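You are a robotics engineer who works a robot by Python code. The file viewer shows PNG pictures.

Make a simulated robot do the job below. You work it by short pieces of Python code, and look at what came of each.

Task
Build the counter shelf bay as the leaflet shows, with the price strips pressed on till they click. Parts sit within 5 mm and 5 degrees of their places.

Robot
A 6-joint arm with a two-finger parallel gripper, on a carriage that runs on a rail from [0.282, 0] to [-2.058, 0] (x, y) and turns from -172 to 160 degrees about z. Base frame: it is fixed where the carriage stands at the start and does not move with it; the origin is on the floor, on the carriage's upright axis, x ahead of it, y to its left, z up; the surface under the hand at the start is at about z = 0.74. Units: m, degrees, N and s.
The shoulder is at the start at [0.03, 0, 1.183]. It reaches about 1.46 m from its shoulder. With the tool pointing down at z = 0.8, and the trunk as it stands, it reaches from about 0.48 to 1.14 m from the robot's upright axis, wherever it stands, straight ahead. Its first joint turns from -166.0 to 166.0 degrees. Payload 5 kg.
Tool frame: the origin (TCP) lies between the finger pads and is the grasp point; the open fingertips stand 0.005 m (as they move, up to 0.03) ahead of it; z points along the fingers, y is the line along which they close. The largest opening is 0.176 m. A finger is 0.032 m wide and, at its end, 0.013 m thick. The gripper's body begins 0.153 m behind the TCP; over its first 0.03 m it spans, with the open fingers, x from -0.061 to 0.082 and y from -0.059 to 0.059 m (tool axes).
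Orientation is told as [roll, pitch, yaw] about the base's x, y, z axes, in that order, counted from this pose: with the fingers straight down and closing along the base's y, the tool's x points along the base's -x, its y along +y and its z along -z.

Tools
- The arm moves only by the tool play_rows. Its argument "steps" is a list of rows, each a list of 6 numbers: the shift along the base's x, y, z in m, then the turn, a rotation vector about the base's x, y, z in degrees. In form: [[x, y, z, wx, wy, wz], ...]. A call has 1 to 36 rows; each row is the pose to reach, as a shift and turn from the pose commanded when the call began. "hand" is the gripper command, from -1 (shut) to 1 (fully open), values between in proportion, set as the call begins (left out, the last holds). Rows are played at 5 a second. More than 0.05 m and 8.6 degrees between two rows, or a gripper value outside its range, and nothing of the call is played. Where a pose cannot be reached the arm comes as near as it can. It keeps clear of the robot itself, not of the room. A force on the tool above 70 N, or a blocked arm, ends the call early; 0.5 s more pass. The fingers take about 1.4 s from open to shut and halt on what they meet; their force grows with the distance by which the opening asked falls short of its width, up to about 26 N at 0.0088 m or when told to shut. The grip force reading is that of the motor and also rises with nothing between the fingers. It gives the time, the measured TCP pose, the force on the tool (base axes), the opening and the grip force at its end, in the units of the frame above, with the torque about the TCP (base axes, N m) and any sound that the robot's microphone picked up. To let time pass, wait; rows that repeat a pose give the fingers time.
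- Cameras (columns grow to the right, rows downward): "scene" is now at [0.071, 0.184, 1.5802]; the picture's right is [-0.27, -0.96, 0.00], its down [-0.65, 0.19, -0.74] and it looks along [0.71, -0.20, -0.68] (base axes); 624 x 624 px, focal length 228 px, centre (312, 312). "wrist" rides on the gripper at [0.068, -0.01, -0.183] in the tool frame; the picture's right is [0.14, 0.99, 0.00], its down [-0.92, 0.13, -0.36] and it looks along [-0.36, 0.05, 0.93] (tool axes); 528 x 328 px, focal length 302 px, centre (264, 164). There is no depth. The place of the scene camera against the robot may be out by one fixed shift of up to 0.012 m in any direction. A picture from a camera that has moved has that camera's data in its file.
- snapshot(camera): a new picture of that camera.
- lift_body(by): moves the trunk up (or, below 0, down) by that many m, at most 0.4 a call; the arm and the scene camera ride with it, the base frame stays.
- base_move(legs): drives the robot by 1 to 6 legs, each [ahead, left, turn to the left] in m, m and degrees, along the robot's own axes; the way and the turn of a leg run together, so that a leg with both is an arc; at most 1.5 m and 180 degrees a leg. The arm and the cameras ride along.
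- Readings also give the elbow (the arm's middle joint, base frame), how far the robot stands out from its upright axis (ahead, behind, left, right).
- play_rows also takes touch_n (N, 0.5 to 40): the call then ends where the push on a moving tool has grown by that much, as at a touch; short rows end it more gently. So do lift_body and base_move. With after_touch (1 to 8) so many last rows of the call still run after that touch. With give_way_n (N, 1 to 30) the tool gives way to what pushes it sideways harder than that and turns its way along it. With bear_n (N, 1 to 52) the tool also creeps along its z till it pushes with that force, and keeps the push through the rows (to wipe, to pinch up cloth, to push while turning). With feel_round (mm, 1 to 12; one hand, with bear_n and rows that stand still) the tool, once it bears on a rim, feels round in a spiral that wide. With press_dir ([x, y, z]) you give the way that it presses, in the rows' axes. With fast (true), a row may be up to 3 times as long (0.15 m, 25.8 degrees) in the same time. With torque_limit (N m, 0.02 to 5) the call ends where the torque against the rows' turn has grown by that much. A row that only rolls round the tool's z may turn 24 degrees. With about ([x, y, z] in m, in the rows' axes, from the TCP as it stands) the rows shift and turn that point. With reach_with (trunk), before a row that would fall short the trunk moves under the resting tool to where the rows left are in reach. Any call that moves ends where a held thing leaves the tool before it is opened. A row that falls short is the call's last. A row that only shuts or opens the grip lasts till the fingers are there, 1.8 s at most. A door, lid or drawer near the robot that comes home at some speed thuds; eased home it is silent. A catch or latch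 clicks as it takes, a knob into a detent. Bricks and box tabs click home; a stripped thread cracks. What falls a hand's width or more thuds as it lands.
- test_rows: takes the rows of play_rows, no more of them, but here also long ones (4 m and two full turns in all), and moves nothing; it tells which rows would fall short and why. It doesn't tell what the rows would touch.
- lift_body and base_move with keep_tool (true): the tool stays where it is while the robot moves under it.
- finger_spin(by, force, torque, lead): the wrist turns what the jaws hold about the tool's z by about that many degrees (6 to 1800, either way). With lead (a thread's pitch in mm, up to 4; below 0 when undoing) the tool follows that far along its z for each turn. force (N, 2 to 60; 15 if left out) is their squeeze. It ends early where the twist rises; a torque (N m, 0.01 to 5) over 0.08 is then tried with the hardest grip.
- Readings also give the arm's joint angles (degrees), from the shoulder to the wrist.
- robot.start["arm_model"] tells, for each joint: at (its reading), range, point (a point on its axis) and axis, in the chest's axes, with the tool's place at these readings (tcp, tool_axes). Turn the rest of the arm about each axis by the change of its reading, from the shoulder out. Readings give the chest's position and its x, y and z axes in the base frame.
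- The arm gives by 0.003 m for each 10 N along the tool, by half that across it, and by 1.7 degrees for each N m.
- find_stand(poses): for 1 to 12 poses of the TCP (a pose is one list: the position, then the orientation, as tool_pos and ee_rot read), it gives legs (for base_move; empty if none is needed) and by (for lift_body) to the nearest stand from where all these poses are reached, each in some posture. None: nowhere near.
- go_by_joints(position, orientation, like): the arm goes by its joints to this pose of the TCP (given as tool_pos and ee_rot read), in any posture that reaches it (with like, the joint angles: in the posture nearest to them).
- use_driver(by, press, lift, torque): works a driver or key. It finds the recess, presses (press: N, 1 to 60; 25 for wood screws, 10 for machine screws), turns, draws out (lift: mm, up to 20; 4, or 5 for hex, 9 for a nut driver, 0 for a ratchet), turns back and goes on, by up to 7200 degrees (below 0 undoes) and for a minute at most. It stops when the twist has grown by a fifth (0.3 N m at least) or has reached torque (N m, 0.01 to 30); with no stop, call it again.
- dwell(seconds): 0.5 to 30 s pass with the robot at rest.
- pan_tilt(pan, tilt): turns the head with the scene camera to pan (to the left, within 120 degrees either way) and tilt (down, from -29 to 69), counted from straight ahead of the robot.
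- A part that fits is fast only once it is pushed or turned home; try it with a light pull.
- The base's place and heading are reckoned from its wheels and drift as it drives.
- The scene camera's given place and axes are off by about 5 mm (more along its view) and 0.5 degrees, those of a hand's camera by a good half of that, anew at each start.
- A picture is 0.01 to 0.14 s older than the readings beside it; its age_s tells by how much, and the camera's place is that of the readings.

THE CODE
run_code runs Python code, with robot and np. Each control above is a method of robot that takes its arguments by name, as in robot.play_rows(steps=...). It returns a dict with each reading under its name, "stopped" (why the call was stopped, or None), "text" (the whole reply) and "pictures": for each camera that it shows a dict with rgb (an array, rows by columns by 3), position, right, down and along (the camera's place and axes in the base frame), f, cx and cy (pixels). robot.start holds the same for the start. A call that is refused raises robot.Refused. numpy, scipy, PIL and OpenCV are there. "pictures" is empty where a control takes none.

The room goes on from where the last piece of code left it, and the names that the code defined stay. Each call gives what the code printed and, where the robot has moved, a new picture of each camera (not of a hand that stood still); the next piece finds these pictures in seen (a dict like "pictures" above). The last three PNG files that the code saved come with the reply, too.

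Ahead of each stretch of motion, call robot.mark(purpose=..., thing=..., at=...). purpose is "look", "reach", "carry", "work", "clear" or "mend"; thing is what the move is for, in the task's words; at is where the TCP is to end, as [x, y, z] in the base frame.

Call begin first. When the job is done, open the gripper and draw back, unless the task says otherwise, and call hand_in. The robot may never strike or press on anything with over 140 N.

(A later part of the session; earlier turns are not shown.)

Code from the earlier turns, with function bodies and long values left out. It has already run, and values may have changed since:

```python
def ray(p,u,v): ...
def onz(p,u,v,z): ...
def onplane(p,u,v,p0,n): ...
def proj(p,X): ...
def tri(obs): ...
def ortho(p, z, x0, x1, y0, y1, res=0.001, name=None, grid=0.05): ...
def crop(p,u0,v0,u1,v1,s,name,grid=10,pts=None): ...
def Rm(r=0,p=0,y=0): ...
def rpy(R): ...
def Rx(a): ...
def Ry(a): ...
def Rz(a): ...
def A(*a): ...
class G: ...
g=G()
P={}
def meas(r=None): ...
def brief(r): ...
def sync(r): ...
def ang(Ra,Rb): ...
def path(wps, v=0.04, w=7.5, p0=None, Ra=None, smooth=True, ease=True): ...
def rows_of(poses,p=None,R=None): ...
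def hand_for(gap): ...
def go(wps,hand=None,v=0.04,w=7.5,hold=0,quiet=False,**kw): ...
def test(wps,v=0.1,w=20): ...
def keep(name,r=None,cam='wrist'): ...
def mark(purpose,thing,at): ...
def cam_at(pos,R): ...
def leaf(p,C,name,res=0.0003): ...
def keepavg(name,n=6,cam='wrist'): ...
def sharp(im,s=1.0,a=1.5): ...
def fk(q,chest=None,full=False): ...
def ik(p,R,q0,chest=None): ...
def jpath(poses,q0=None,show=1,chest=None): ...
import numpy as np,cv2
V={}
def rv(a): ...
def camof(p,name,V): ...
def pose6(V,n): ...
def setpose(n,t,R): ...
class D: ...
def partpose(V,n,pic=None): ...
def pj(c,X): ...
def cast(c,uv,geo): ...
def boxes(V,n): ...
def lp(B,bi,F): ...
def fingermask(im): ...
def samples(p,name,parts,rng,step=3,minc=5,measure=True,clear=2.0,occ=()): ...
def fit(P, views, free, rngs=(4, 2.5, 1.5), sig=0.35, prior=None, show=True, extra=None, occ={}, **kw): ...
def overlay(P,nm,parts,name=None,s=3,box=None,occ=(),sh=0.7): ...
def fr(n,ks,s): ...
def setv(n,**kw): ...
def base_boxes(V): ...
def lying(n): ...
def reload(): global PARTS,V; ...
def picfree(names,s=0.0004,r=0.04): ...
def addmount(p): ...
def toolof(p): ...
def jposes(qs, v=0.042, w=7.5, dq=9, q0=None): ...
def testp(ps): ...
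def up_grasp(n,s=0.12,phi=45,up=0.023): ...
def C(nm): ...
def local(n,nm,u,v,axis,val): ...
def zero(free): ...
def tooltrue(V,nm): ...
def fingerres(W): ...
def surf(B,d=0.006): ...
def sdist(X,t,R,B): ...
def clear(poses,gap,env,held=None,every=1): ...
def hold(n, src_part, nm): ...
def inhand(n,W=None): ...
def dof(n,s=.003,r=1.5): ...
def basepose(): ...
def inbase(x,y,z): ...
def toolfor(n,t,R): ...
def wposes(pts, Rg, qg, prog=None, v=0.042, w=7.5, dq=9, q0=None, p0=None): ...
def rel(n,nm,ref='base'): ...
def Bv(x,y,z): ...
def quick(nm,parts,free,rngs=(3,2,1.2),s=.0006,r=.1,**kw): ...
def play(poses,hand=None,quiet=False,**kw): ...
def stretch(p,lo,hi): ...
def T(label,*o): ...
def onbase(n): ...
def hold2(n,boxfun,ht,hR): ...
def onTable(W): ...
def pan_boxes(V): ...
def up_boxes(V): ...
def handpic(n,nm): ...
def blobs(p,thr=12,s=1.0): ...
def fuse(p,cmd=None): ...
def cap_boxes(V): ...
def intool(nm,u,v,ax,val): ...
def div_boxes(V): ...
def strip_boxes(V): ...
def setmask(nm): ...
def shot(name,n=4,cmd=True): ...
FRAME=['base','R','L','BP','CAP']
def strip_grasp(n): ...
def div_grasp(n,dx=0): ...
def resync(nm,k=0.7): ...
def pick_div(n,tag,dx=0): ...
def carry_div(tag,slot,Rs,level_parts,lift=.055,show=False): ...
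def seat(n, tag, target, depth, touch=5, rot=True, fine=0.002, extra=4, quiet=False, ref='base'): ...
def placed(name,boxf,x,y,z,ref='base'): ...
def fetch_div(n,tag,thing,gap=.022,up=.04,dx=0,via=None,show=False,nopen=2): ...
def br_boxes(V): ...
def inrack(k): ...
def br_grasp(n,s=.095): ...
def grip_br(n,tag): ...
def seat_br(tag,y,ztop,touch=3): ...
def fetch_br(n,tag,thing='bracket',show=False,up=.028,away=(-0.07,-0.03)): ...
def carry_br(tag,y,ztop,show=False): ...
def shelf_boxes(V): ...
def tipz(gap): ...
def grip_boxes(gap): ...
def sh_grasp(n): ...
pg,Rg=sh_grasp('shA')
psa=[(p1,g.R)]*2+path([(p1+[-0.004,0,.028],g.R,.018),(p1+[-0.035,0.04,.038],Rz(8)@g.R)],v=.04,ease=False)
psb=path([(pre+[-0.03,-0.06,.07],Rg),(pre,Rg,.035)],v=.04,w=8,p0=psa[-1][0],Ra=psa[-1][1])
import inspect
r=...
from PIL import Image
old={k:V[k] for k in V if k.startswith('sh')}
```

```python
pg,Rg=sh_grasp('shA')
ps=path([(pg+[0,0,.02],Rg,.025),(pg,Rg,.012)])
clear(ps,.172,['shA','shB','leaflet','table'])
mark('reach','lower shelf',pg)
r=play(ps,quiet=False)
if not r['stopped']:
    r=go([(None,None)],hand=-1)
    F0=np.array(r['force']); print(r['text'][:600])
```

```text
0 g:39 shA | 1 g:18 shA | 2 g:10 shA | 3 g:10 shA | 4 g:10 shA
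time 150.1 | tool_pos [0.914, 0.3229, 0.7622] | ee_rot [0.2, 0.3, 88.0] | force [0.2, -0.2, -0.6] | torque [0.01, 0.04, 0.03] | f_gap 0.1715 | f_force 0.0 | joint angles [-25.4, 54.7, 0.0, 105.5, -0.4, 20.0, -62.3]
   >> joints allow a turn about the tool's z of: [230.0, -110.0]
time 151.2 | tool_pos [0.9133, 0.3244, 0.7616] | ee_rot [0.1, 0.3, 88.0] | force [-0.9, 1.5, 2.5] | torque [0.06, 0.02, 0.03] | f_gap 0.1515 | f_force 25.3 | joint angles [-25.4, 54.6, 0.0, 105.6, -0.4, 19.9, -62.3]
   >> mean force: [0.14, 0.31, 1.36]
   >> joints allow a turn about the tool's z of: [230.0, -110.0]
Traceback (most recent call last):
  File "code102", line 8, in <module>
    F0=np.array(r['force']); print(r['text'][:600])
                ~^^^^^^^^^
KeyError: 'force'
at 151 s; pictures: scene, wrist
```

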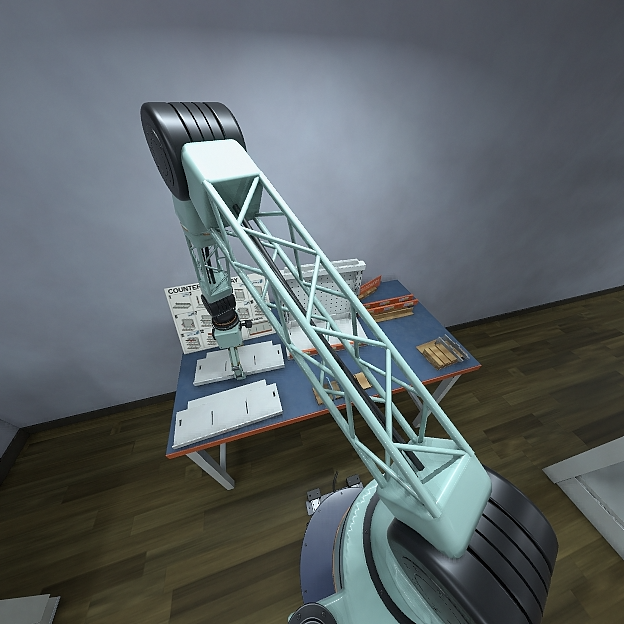

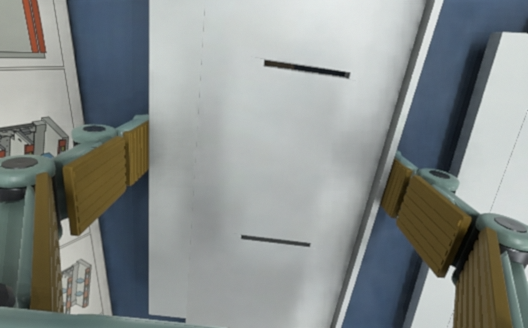

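```python
shot('W43')
hold('hH','shA','W43')
quick('W43',['hH'],dof('hH',.001,.4),s=.0001,r=.02)
print(inhand('hH'))
overlay(P,'W43',['hH','shB'],'o43.png',2)
tb,Rb=partpose(V,'base')
def shpose(x,y,z,tilt=0): return inbase(x*1e-3,y*1e-3,z*1e-3),Rb@Ry(tilt)
pv,Rv=toolfor('hH',*shpose(-165,35,195))
print(pv,rpy(Rv))
p1=g.p+[0,0,.03]
ps=path([(p1,g.R,.015),(g.p+[-.025,-.06,.15],None,.04),(pv+[0,.10,0],Rv,.04),(pv,Rv,.035)])
clear(ps,.152,FRAME+['shB','leaflet','rackb'],held=('hH',inhand('hH')))
print(testp(ps) if 'testp' in globals() else '')
```

```text
W43 measured minus commanded: mm [-0.6  0.3  0.1] deg [-0.26  0.12  0.1 ]
W43/hH n526 m0.05
hH.x=-0.9(0.0)  hH.y=0.4(0.0)  hH.z=-0.1(0.0)  hH.rx=-0.15(0.03)  hH.ry=-0.19(0.16)  hH.rz=0.09(0.01)  W43.dx=-0.0(0.1)  W43.dy=0.0(0.1)  W43.dz=0.0(0.1)  W43.drx=-0.00(0.02)  W43.dry=-0.00(0.02)  W43.drz=0.00(0.02)
(array([-0.0001, -0.0027,  0.0077]), array([[ 0.0002, -1.    ,  0.0019],
       [-1.    , -0.0002,  0.0052],
       [-0.0052, -0.0019, -1.    ]]))
[ 0.8719 -0.0296  0.9428] [ 0.2979  0.1107 86.6773]
0 g:37 shB h:19 base | 1 g:38 shB h:20 base | 2 g:44 shB h:26 S0 | 3 g:66 shB h:33 K1 | 4 g:96 shB h:2 K1 | 5 g:107 CAP h:7 K1 | 6 g:95 CAP h:10 K1 | 7 g:78 CAP h:16 K1 | 8 g:45 K1 h:22 K1 | 9 g:22 K1 h:28 K1 | 10 g:27 K1 h:34 K1 | 11 g:40 L h:36 K1 | 12 g:46 CAP h:36 K1 | 13 g:44 CAP h:36 K1 | 14 g:43 CAP h:36 K1
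15 every row is in reach
None
at 151 s; pictures: scene, wrist, o43.png
```

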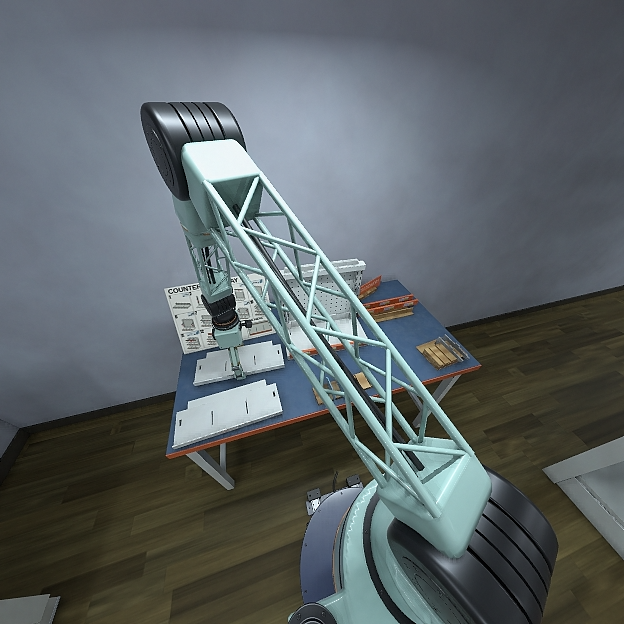

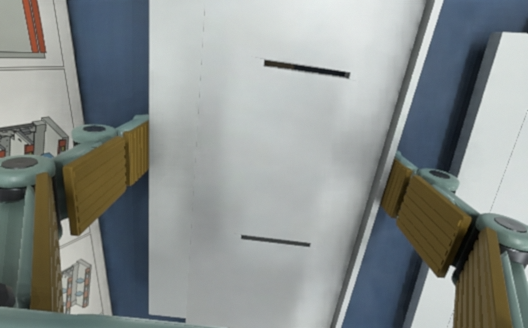

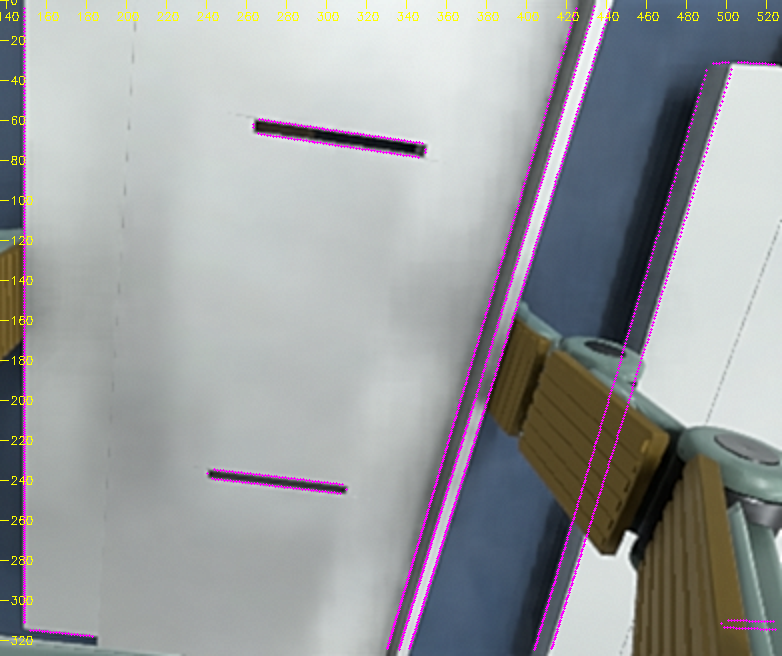

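```python
pv,Rv=toolfor('hH',*shpose(-165,35,198))
ps=path([(g.p+[0,0,.025],g.R,.015),(g.p+[-.02,0,.155],None,.04),(g.p+[-.03,-.035,.19],None,.04),(pv+[0,.10,.005],Rv,.04),(pv,Rv,.035)])
clear(ps,.152,FRAME+['shB','leaflet','rackb'],held=('hH',inhand('hH')))
mark('carry','lower shelf',toolfor('hH',*shpose(-110.3,0,156.2,-8.8))[0])
r=play(ps)
r=robot.dwell(0.5); print(r['text'][:700]); print(r.keys())
shot('W44')
overlay(P,'W44',['hH']+FRAME,'o44.png',2,box=(0,0,528,328))
```

```text
0 g:37 shB h:19 base | 1 g:38 shB h:20 base | 2 g:52 shB h:40 S0 | 3 g:83 shB h:44 K1 | 4 g:115 leaflet h:42 K1 | 5 g:135 CAP h:43 K1 | 6 g:126 CAP h:53 K1 | 7 g:106 CAP h:45 K1 | 8 g:85 CAP h:45 K1 | 9 g:54 L h:45 K1 | 10 g:33 L h:45 K1 | 11 g:33 L h:44 K1 | 12 g:39 L h:43 K1 | 13 g:46 CAP h:42 K1 | 14 g:44 CAP h:40 K1 | 15 g:43 CAP h:39 K1
time 154.9 | tool_pos [0.8698, -0.0301, 0.9464] | ee_rot [0.4, 0.0, 86.5] | force [0.3, 0.1, -3.1] | torque [0.0, 0.01, 0.02] | f_gap 0.1515 | f_force 26.1 | joint angles [2.7, 34.9, 0.0, 120.8, -0.1, 24.6, -89.2]
   >> joints allow a turn about the tool's z of: [260.0, -80.0]
Traceback (most recent call last):
  File "code104", line 6, in <module>
    r=robot.dwell(0.5); print(r['text'][:700]); print(r.keys())
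TypeError: Robot.__getattr__.<locals>.call() takes 0 positional arguments but 1 was given
at 155 s; pictures: scene, wrist
```

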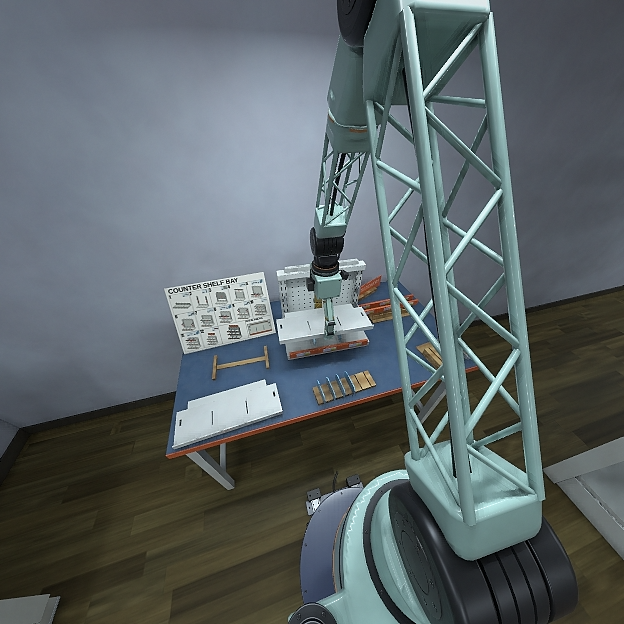

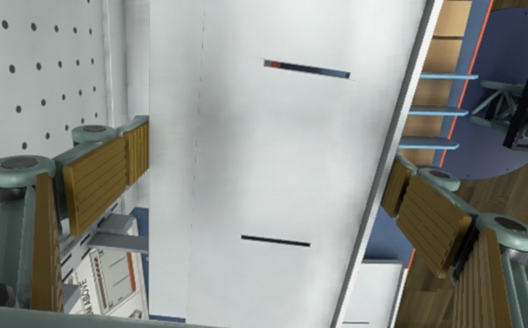

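```python
print(g.last.keys())
shot('W44')
overlay(P,'W44',['hH']+FRAME,'o44.png',6,box=(40,170,200,328))
crop(P['W44'],40,170,200,328,6,'c44.png',grid=0) if False else Image.fromarray(P['W44']['rgb'][170:328,40:200]).resize((960,948),Image.BICUBIC).save('c44.png')
```

```text
dict_keys(['stopped', 'text', 'time', 'tool_pos', 'ee_rot', 'wrist_force', 'wrist_torque', 'finger_gap', 'finger_force', 'joint angles', 'elbow', "joints allow a turn about the tool's z of", 'trunk travel left (down, up)', 'robot x, y, heading', 'stands out', 'chest position', 'chest axes', 'head pan, tilt', 'pictures'])
W44 measured minus commanded: mm [-0.8 -0.1 -0.1] deg [ 0.04  0.09 -0.19]
at 155 s; pictures: o44.png, c44.png
```

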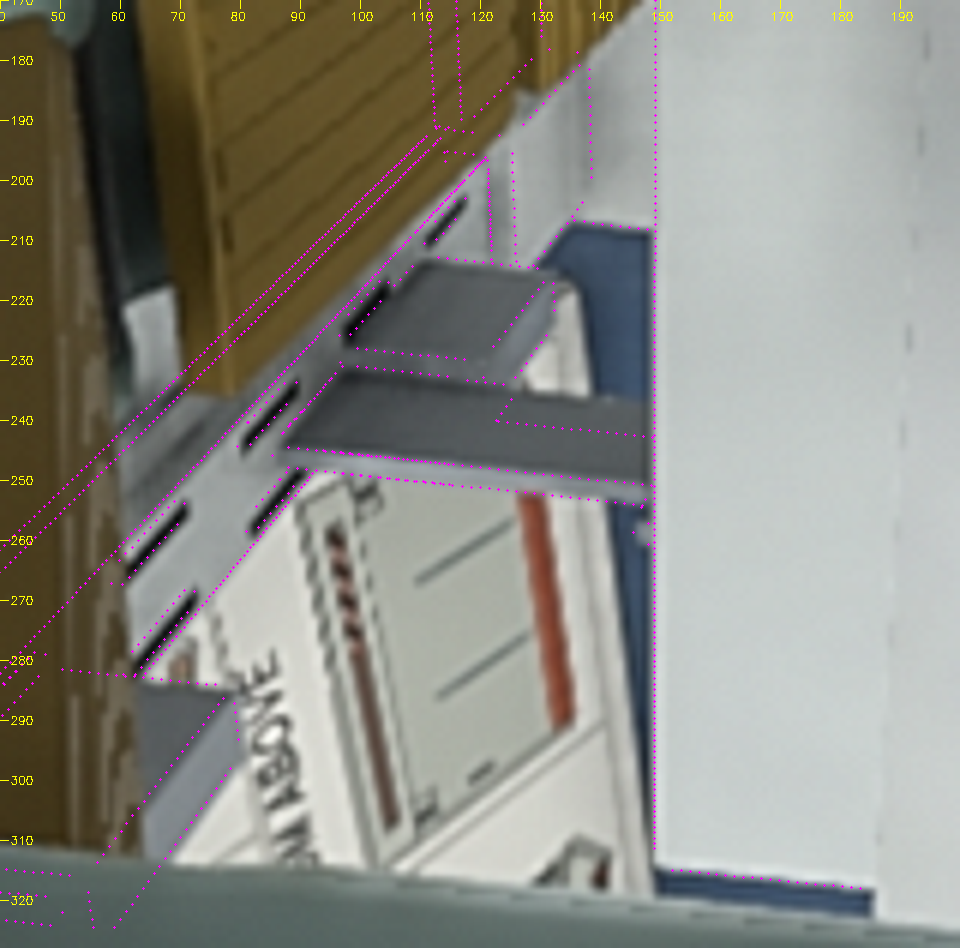

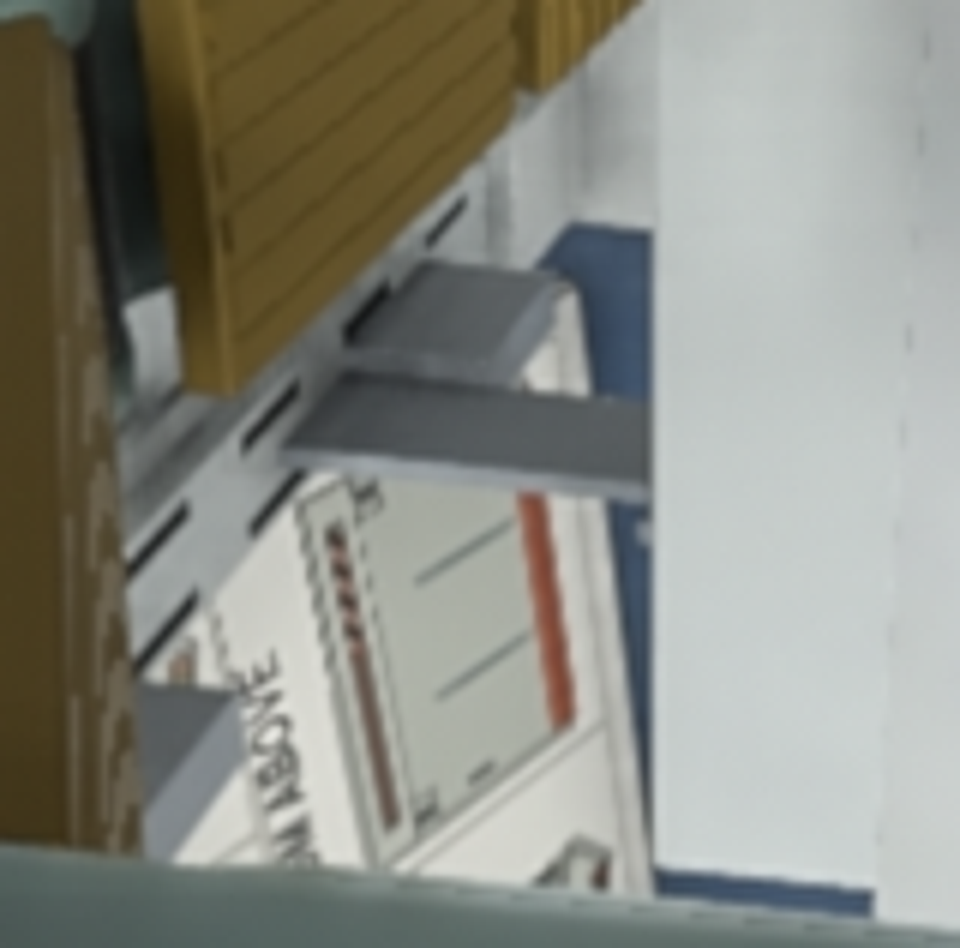

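```python
quick('W44',['hH','base','L','BP','K1'],{**dof('hH',.0005,.3),**fr('K1','rz ry',.7)},occ={'W44':['S0','D0','D1']})
rel('hH','W44'); print(np.round((tooltrue(V,'W44')[0]-g.p)*1e3,2))
overlay(P,'W44',['hH']+FRAME,'o44.png',3,box=(0,0,264,328))
for s_ in (26,28,30):
  th=np.degrees(np.arctan2(9,58)); x=-82.3-s_; z=159-(-92.3-x)*np.tan(np.radians(th))
  pf,Rf=toolfor('hH',*shpose(x,0,z,-th))
  print(s_,z,rpy(Rf))
  for gp in(.152,.162):
    clear([(pf+Rf@A(0,0,-d),Rf) for d in(0,.015,.03)],gp,FRAME)
```

```text
W44/hH n530 m0.06  W44/base n99 m0.24  W44/L n83 m0.16  W44/BP n44 m0.40  W44/K1 n70 m0.10
hH.x=-0.9(0.0)  hH.y=0.4(0.0)  hH.z=-0.2(0.1)  hH.rx=-0.15(0.06)  hH.ry=-0.03(0.15)  hH.rz=0.09(0.03)  K1.rz=0.18(0.35)  K1.ry=-0.07(0.40)  W44.dx=0.9(0.4)  W44.dy=-0.5(0.4)  W44.dz=0.1(0.4)  W44.drx=0.09(0.06)  W44.dry=0.16(0.05)  W44.drz=-0.09(0.05)
hH in base mm [-165.2   34.8  198.1] deg [ 0.13  0.43 -0.28]
[-0.26 -0.28  0.13]
26 156.51724137931035 [-8.6885  0.1167 86.6613]
0 g:10 BP | 1 g:13 BP | 2 g:11 CAP
0 g:6 BP | 1 g:7 CAP | 2 g:6 CAP
28 156.20689655172413 [-8.6885  0.1167 86.6613]
0 g:12 BP | 1 g:15 CAP | 2 g:13 CAP
0 g:8 BP | 1 g:9 CAP | 2 g:8 CAP
30 155.89655172413794 [-8.6885  0.1167 86.6613]
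0 g:14 BP | 1 g:16 CAP | 2 g:15 CAP
0 g:10 BP | 1 g:11 CAP | 2 g:10 CAP
at 155 s; pictures: o44.png
```

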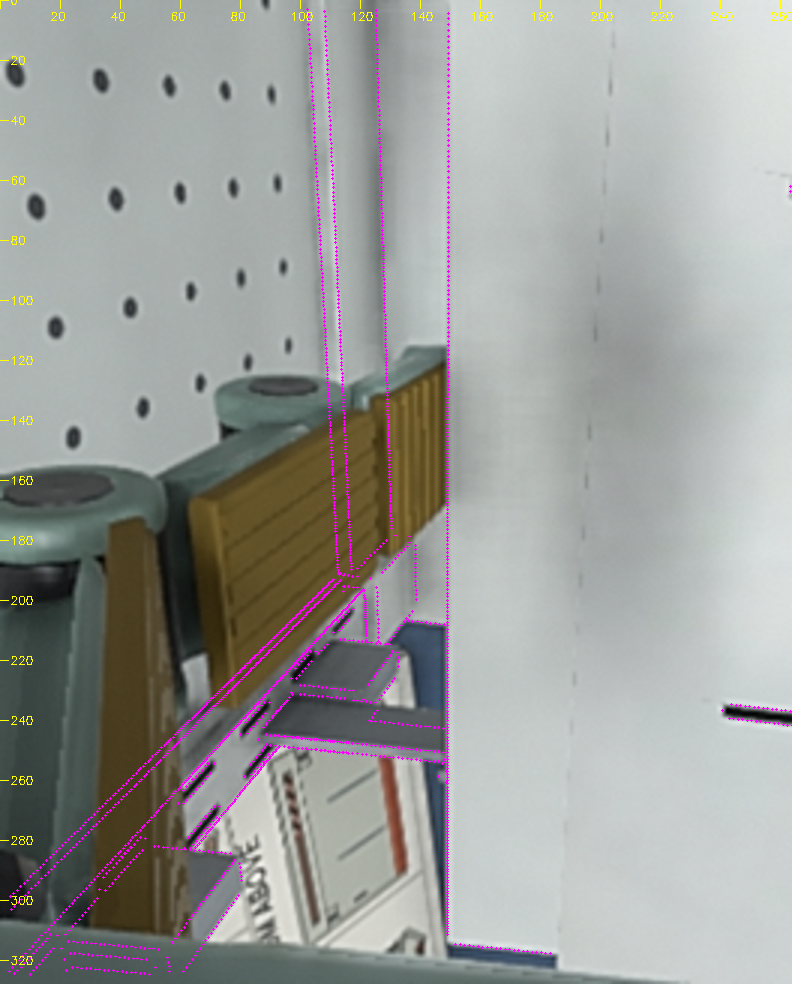

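```python
resync('W44',.5)
TH=np.degrees(np.arctan2(9,58))
def sh_rest(s_,z0):
    x=-82.3-s_; return x,z0+9-(-92.3-x)*np.tan(np.radians(TH))
x,z=sh_rest(31,150)
pf,Rf=toolfor('hH',*shpose(x,0,z,-TH))
ps=path([(pf+[-.012,.004,.03],Rf,.022),(pf+[0,0,.008],Rf,.012)],w=4)
clear(ps,.152,FRAME,held=('hH',inhand('hH')))
r=play(ps)
if not r['stopped']:
    r=go([(pf+[0,0,-.0012],Rf,.003)],touch_n=4.5,hold=2)
    print(np.round((meas()[0]-pf)*1e3,1))
    shot('W45',cmd=not r['stopped'])
```

```text
0 g:39 CAP h:38 K1 | 1 g:31 CAP h:34 L | 2 g:24 CAP h:22 L | 3 g:20 CAP h:20 L | 4 g:18 BP h:12 K0 | 5 g:15 BP h:8 K0
time 156.5 | tool_pos [0.9199, -0.0686, 0.9109] | ee_rot [-8.6, 0.2, 86.6] | force [-0.2, 0.2, -3.9] | torque [0.04, -0.01, -0.02] | f_gap 0.1515 | f_force 25.8 | joint angles [5.6, 38.2, 0.0, 121.4, 1.0, 11.8, -93.3]
   >> joints allow a turn about the tool's z of: [260.0, -80.0]
time 158.0 | tool_pos [0.9198, -0.0676, 0.9018] | ee_rot [-8.6, 0.2, 86.6] | force [-0.9, -0.1, -2.8] | torque [0.11, 0.0, 0.07] | f_gap 0.1515 | f_force 25.7 | joint angles [5.6, 38.9, 0.0, 121.5, 1.0, 11.0, -93.3]
   >> mean force: [-0.03, -0.04, -3.24]
   >> joints allow a turn about the tool's z of: [270.0, -80.0]
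[-0.4 -0.1 -1.3]
W45 measured minus commanded: mm [-0.4  0.2 -0.1] deg [-0.06  0.12 -0.02]
at 158 s; pictures: scene, wrist
```

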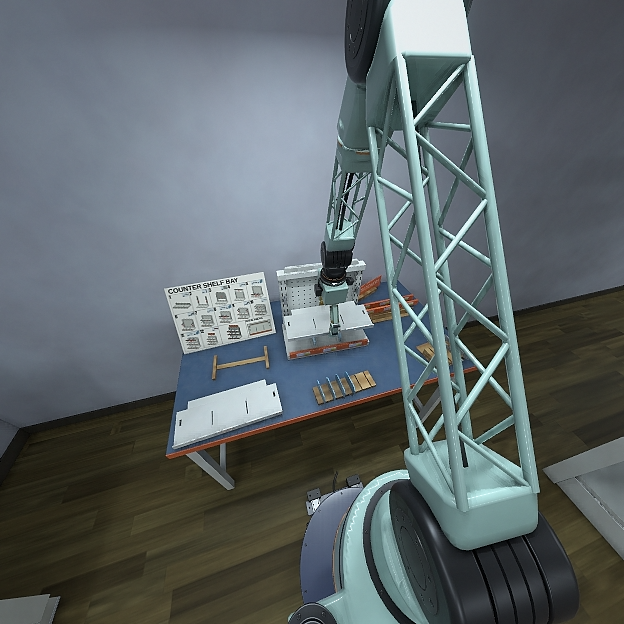

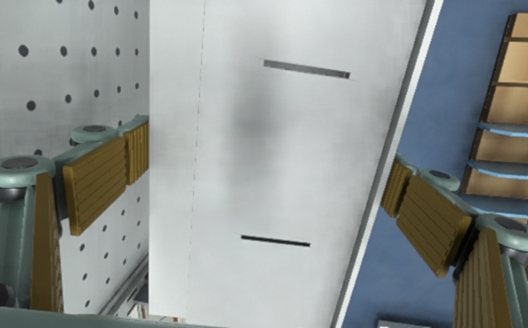

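```python
r=go([(g.p+[0,0,-.005],Rf,.0015)],touch_n=3.5)
print(np.round((meas()[0]-pf)*1e3,1))
r=robot.dwell(seconds=0.5); print(r['wrist_force'],r['wrist_torque'])
shot('W46',cmd=False)
quick('W46',['hH','L','BP'],{**dof('hH',.0005,.3)},occ={'W46':['S0','D0','D1','K1']})
rel('hH','W46')
```

```text
time 159.0 | tool_pos [0.9199, -0.0676, 0.9018] | ee_rot [-8.6, 0.2, 86.6] | force [-0.8, -0.4, -3.3] | torque [0.1, -0.04, 0.1] | f_gap 0.1515 | f_force 25.3 | joint angles [5.6, 38.9, 0.0, 121.5, 1.0, 10.9, -93.3]
   >> joints allow a turn about the tool's z of: [270.0, -80.0]
   >> stopped in row 2: the force on the tool changed by as much as was asked; the commanded pose now lies on the row's line, as far along as the tool got
[-0.3 -0.1 -1.3]
[-0.4, 0.0, -2.8] [0.06, -0.04, 0.03]
W46 measured minus commanded: mm [-1.3  0.8 -0.4] deg [-0.06  0.1  -0.01]
W46/hH n526 m0.05  W46/L n110 m0.21
hH.x=-0.9(0.0)  hH.y=0.5(0.0)  hH.z=-0.3(0.0)  hH.rx=-0.05(0.03)  hH.ry=0.11(0.14)  hH.rz=0.04(0.01)  W46.dx=-0.2(0.5)  W46.dy=0.3(0.5)  W46.dz=0.1(0.5)  W46.drx=0.07(0.08)  W46.dry=0.06(0.08)  W46.drz=0.04(0.08)
hH in base mm [-115.1    1.3  154. ] deg [ 0.1  -8.53 -0.02]
at 160 s; pictures: scene, wrist
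```

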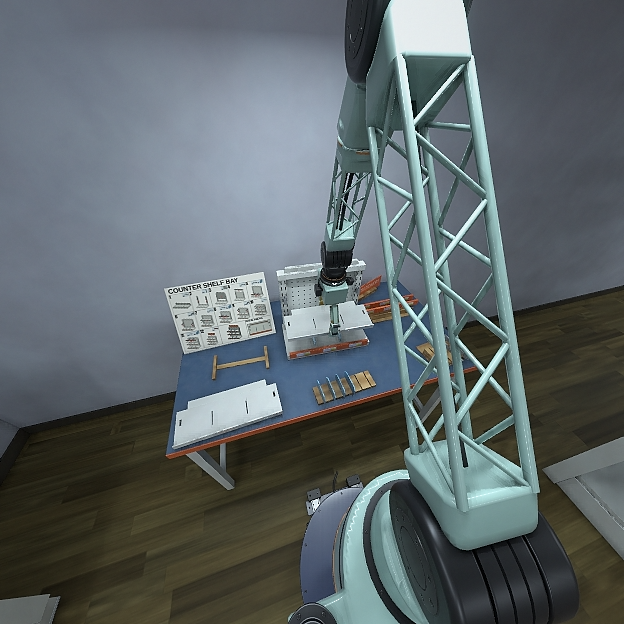

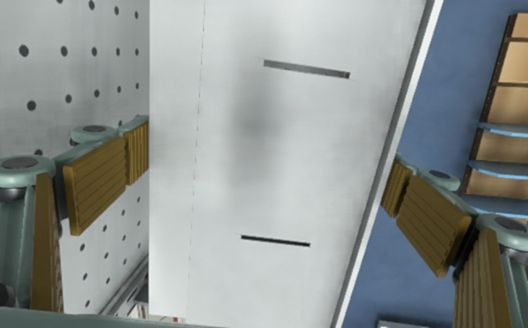

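```python
mark('clear','lower shelf',g.p)
r=go([(g.p+[0,0,-.0004],None)],hand=hand_for(.162),hold=2)
shot('W47')
placed('H0',shelf_boxes,-.1135,0,.154); V['H0.ry']=-8.7
quick('W47',['H0','L','BP'],dof('H0',.002,1.),occ={'W47':['S0','D0','D1','K1']})
overlay(P,'W47',FRAME,'o47.png',2,box=(0,0,528,328))
```

```text
time 160.7 | tool_pos [0.9207, -0.0681, 0.9022] | ee_rot [-8.6, 0.2, 86.7] | force [0.6, 0.7, 0.4] | torque [-0.04, -0.03, 0.0] | f_gap 0.1621 | f_force 0.0 | joint angles [5.6, 39.0, 0.0, 121.5, 1.0, 10.8, -93.3]
   >> mean force: [0.03, -0.49, 0.32]
   >> joints allow a turn about the tool's z of: [270.0, -80.0]
W47 measured minus commanded: mm [-0.4 -0.   0.1] deg [-0.06  0.13  0.02]
W47/H0 n550 m0.05  W47/L n112 m0.10
H0.x=-113.3(0.4)  H0.y=0.1(0.5)  H0.z=154.3(0.6)  H0.rx=0.01(0.09)  H0.ry=-9.47(0.19)  H0.rz=-0.05(0.09)  W47.dx=0.8(0.4)  W47.dy=-0.1(0.5)  W47.dz=-0.1(0.6)  W47.drx=0.06(0.09)  W47.dry=0.08(0.08)  W47.drz=-0.07(0.08)
at 161 s; pictures: scene, wrist, o47.png
```

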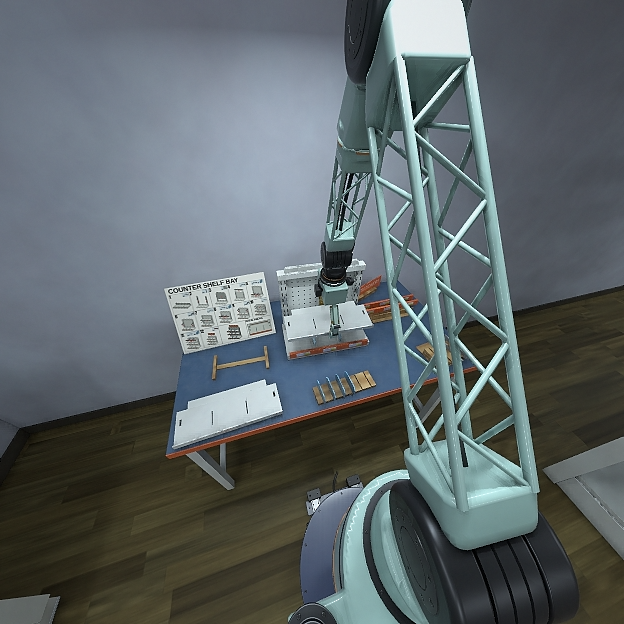

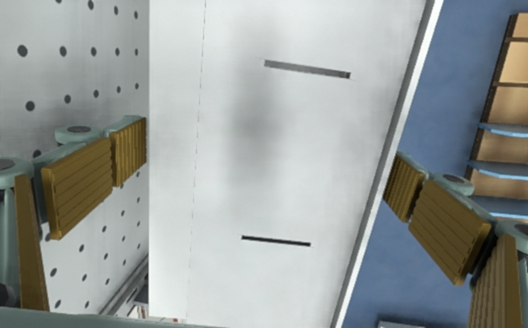

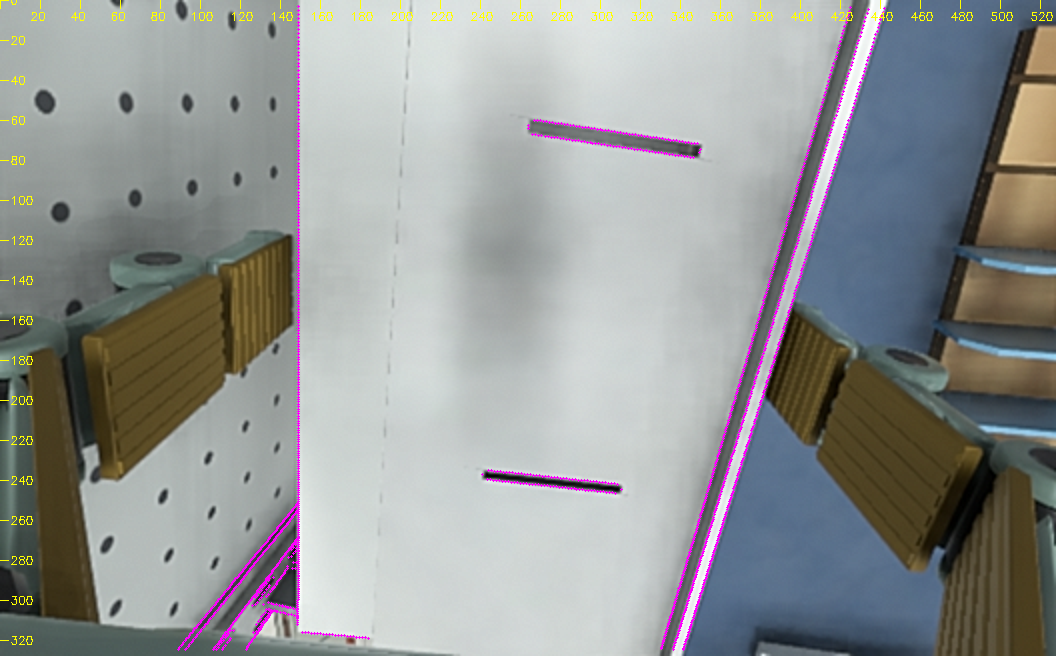

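```python
resync('W47',.5)
def shloc(n,x,z):
    t,R=partpose(V,n); return t+R@A(x*1e-3,0,z*1e-3),R@Rz(90)@Rm()
def regrip_lip(n,thing,show=False):
    env=FRAME
    pa=path([(*shloc(n,-4,32),.014),(*shloc(n,-26,55),.02)])
    pb=path([(*shloc(n,-77,56),.014),(*shloc(n,-77,41.5),.006)],p0=pa[-1][0],Ra=pa[-1][1])
    clear(pa,.162,env);clear(pb,.02,env)
    if show: return
    mark('clear',thing,pa[-1][0]); r=play(pa,quiet=True)
    if r['stopped']: return brief(r)
    mark('reach',thing,pb[-1][0]); return play(pb,hand_for(.02))
regrip_lip('H0','lower shelf',True)
```

```text
0 g:5 H0 | 1 g:6 H0 | 2 g:13 H0 | 3 g:29 H0 | 4 g:35 H0
0 g:16 H0 | 1 g:9 H0 | 2 g:6 H0 | 3 g:6 H0 | 4 g:9 H0 | 5 g:8 H0 | 6 g:4 H0 | 7 g:2 H0
at 161 s; pictures: none, as the robot has not moved
```

```python
r=regrip_lip('H0','lower shelf')
shot('W48')
quick('W48',['H0','L','BP'],dof('H0',.001,.4),occ={'W48':['S0','D0','D1','K1']})
overlay(P,'W48',FRAME,'o48.png',2,box=(0,0,528,328))
t,R=partpose(V,'H0','W48');tt,TR=tooltrue(V,'W48');print(np.round(R.T@(tt-t)*1e3,1))
```

```text
0 g:5 H0 | 1 g:6 H0 | 2 g:13 H0 | 3 g:29 H0 | 4 g:35 H0
0 g:16 H0 | 1 g:9 H0 | 2 g:6 H0 | 3 g:6 H0 | 4 g:9 H0 | 5 g:8 H0 | 6 g:4 H0 | 7 g:2 H0
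time 164.2 | tool_pos [0.8402, -0.063, 0.9241] | ee_rot [-9.4, -0.1, 86.7] | force [0.2, -0.6, -0.4] | torque [0.02, 0.01, 0.02] | f_gap 0.0199 | f_force 0.1 | joint angles [6.1, 34.0, 0.0, 131.8, 6.6, 5.0, -99.5]
   >> joints allow a turn about the tool's z of: [280.0, -80.0]
W48 measured minus commanded: mm [-0.7  0.1 -0. ] deg [0.13 0.17 0.05]
W48/H0 n291 m0.08  W48/L n124 m0.11
H0.x=-113.1(0.4)  H0.y=0.4(0.3)  H0.z=154.3(0.4)  H0.rx=0.04(0.08)  H0.ry=-9.49(0.19)  H0.rz=-0.09(0.08)  W48.dx=0.5(0.5)  W48.dy=0.0(0.5)  W48.dz=0.1(0.4)  W48.drx=0.06(0.07)  W48.dry=0.02(0.07)  W48.drz=-0.03(0.07)
[-77.5  -0.   41.7]
at 164 s; pictures: scene, wrist, o48.png
```

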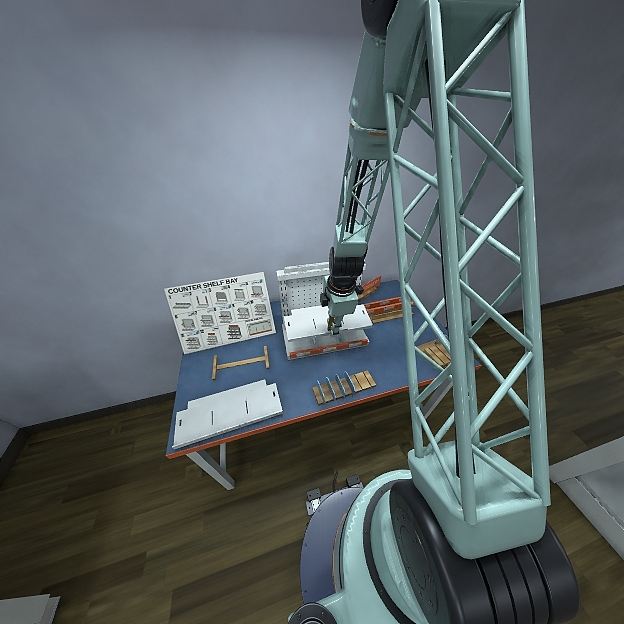

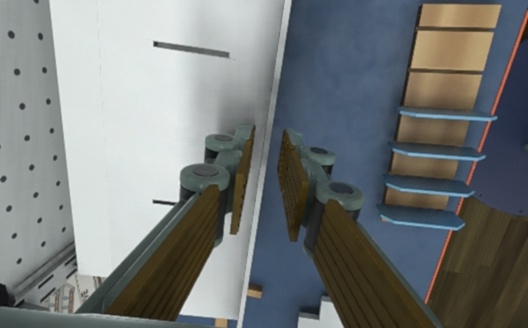

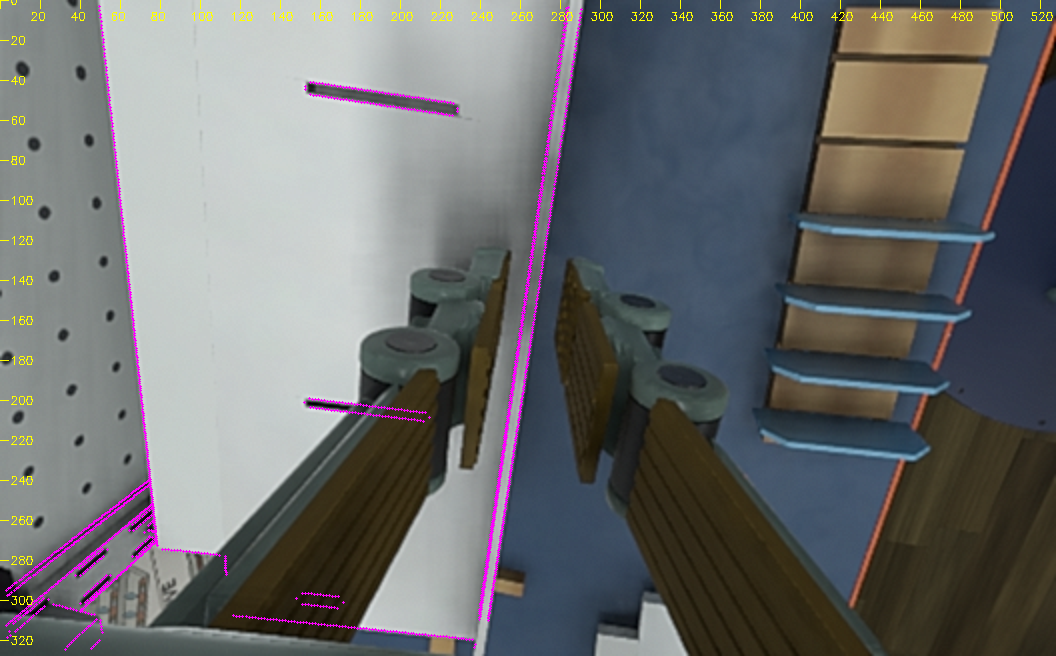

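```python
def slide_pose(u,droop,xt,zt,level=None):
    # shelf pose (bay frame) with origin u mm behind the tab's middle, resting on arm tip and tab
    run=max(58.,68+u+11); th=np.arctan2(9,run) if level is None else np.radians(level)
    o=A(u,0,(68+u)*np.tan(th))*1e-3
    Rd=Ry(-droop); return A(xt,0,zt)*1e-3+Rd@o, Rd@Ry(-np.degrees(th))
def slide_tool(n,u,level=None,y=0.):
    t,R=slide_pose(u,SL['droop'],SL['xt'],SL['zt'],level); t=t+A(0,y*1e-3,0); tb,Rb=partpose(V,'base')
    t,R=tb+Rb@t,Rb@R; return t+R@SL['ht'],R@SL['hR']
resync('W48',.5)
p_,R_=shloc('H0',-77,41.2)
r=go([(p_,R_)],hand=-1,hold=0)
SL=dict(droop=.65,xt=-82.9,zt=148.8,ht=A(-.077,0,.0412),hR=Rz(90)@Rm())
print(np.round((slide_tool('H0',-30.3)[0]-g.p)*1e3,2),rpy(slide_tool('H0',-30.3)[1]),rpy(g.R))
shot('W49')
quick('W49',['H0','L','BP'],dof('H0',.001,.4),occ={'W49':['S0','D0','D1','K1']})
```

```text
time 164.9 | tool_pos [0.8403, -0.063, 0.9239] | ee_rot [-9.4, -0.1, 86.7] | force [0.4, 0.2, 0.9] | torque [0.0, 0.0, -0.03] | f_gap 0.0039 | f_force 22.5 | joint angles [6.1, 34.0, 0.0, 131.8, 6.7, 5.0, -99.5]
   >> joints allow a turn about the tool's z of: [280.0, -80.0]
[-0.19 -0.47  0.04] [-9.4704  0.     86.6666] [-9.4938 -0.0427 86.581 ]
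W49 measured minus commanded: mm [-0.7  0.   0. ] deg [0.09 0.19 0.09]
W49/H0 n256 m0.08  W49/L n126 m0.11
H0.x=-113.4(0.4)  H0.y=0.6(0.3)  H0.z=154.1(0.3)  H0.rx=0.05(0.08)  H0.ry=-9.45(0.14)  H0.rz=-0.10(0.08)  W49.dx=0.6(0.5)  W49.dy=0.0(0.4)  W49.dz=0.1(0.4)  W49.drx=0.07(0.07)  W49.dry=0.02(0.07)  W49.drz=-0.02(0.07)
at 165 s; pictures: scene, wrist
```

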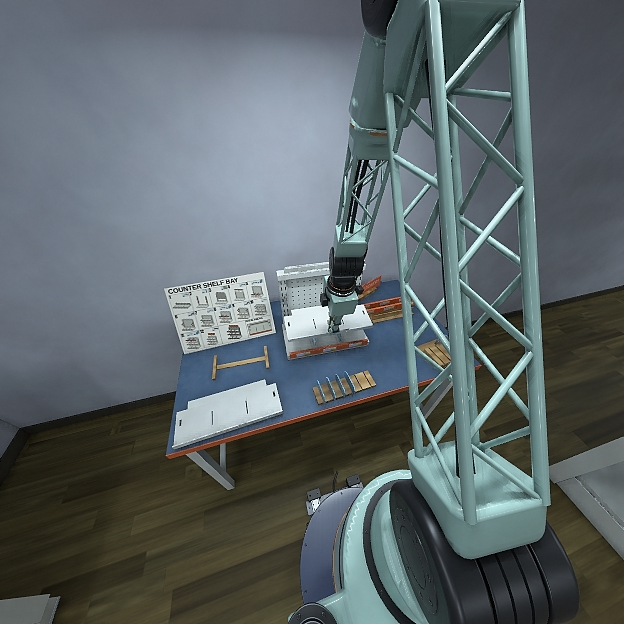

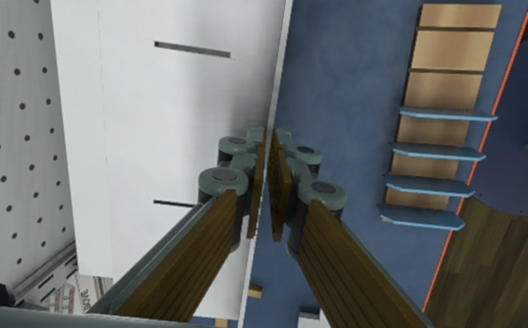

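```python
us=[-28.5,-25,-21,-17,-13,-9,-6,-3.5,-1.5,0,.4,.4,.4]
ps=[slide_tool('H0',u,y=.2) for u in us]; ps=[(p+[0,0,.0002],R) for p,R in ps]
mark('work','lower shelf',slide_tool('H0',0,0)[0])
r=play(ps,touch_n=9)
shot('W50',cmd=not r['stopped'])
t,R=slide_pose(0,.65,-82.9,148.8); setv('H0',x=t[0],z=t[2],ry=-6)
for ry in(-7,-4,-1):
    pass
overlay(P,'W50',FRAME,'o50.png',2,box=(0,0,528,328))
```

```text
time 167.7 | tool_pos [0.8722, -0.0661, 0.9289] | ee_rot [-7.2, -0.2, 86.7] | force [-0.7, 1.0, 2.4] | torque [0.32, 0.0, 0.14] | f_gap 0.0039 | f_force 22.0 | joint angles [5.9, 34.9, 0.0, 126.1, 2.0, 11.8, -94.6]
   >> mean force: [-0.48, 0.19, 2.28]
   >> joints allow a turn about the tool's z of: [270.0, -80.0]
W50 measured minus commanded: mm [-0.4 -0.2  0. ] deg [ 0.16 -0.07  0.03]
at 168 s; pictures: scene, wrist, o50.png
```

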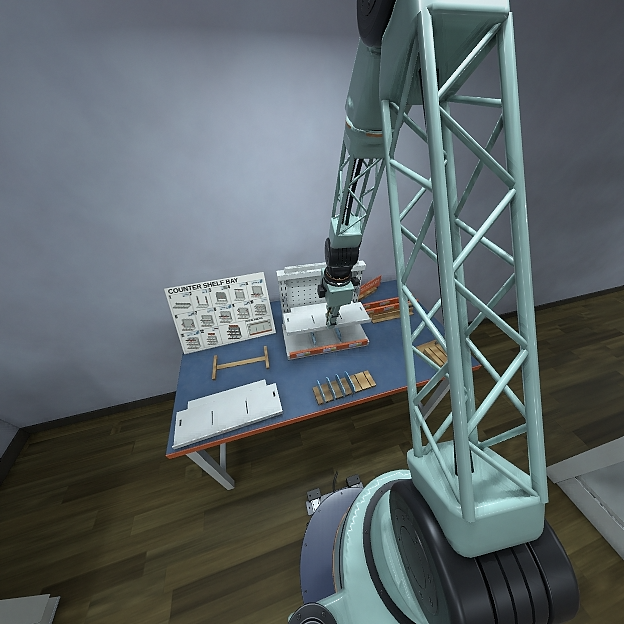

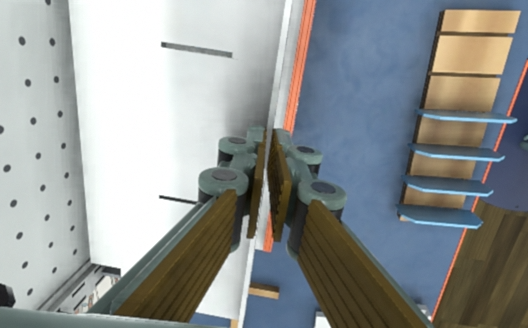

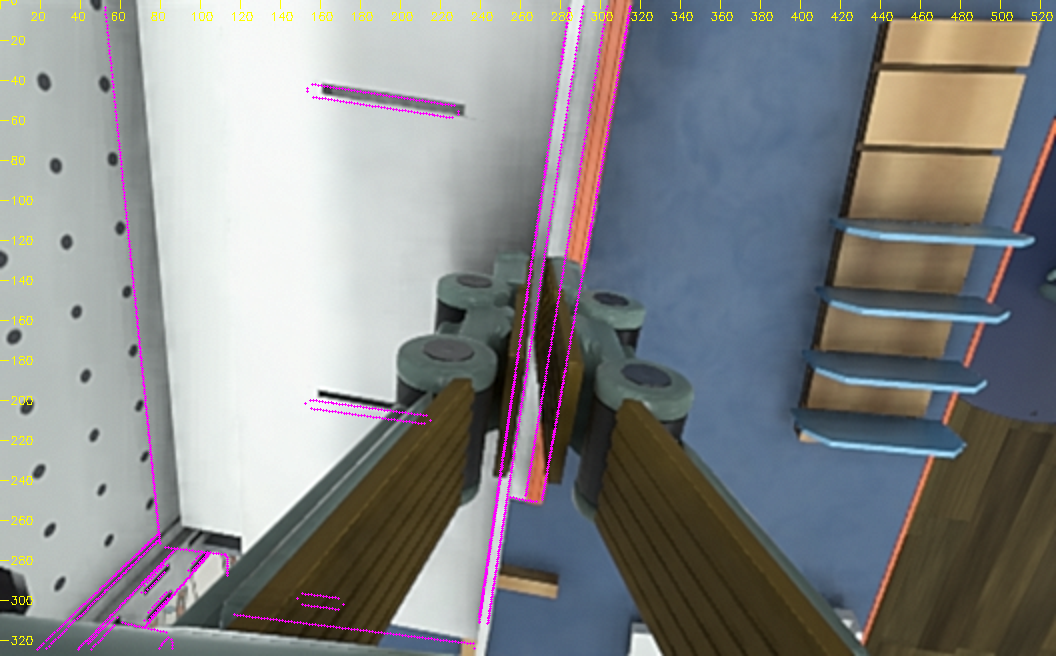

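```python
setv('H0',x=-.0829,z=.1488,ry=-.65,rx=0,y=0,rz=0)
overlay(P,'W50',FRAME,'o50a.png',2,box=(0,0,528,328))
quick('W50',['H0','L','BP','base'],dof('H0',.002,1.5),rngs=(5,3,2,1.2),occ={'W50':['S0','D0','D1','K1']})
overlay(P,'W50',FRAME,'o50.png',3,box=(0,0,330,328))
```

```text
W50/H0 n171 m0.08  W50/L n92 m0.10  W50/base n3 m0.20
H0.x=-83.8(0.4)  H0.y=-0.2(0.4)  H0.z=148.6(0.5)  H0.rx=0.04(0.10)  H0.ry=-1.09(0.15)  H0.rz=-0.09(0.10)  W50.dx=0.6(0.5)  W50.dy=-0.1(0.5)  W50.dz=0.1(0.5)  W50.drx=0.01(0.06)  W50.dry=-0.02(0.07)  W50.drz=-0.03(0.07)
at 168 s; pictures: o50a.png, o50.png
```

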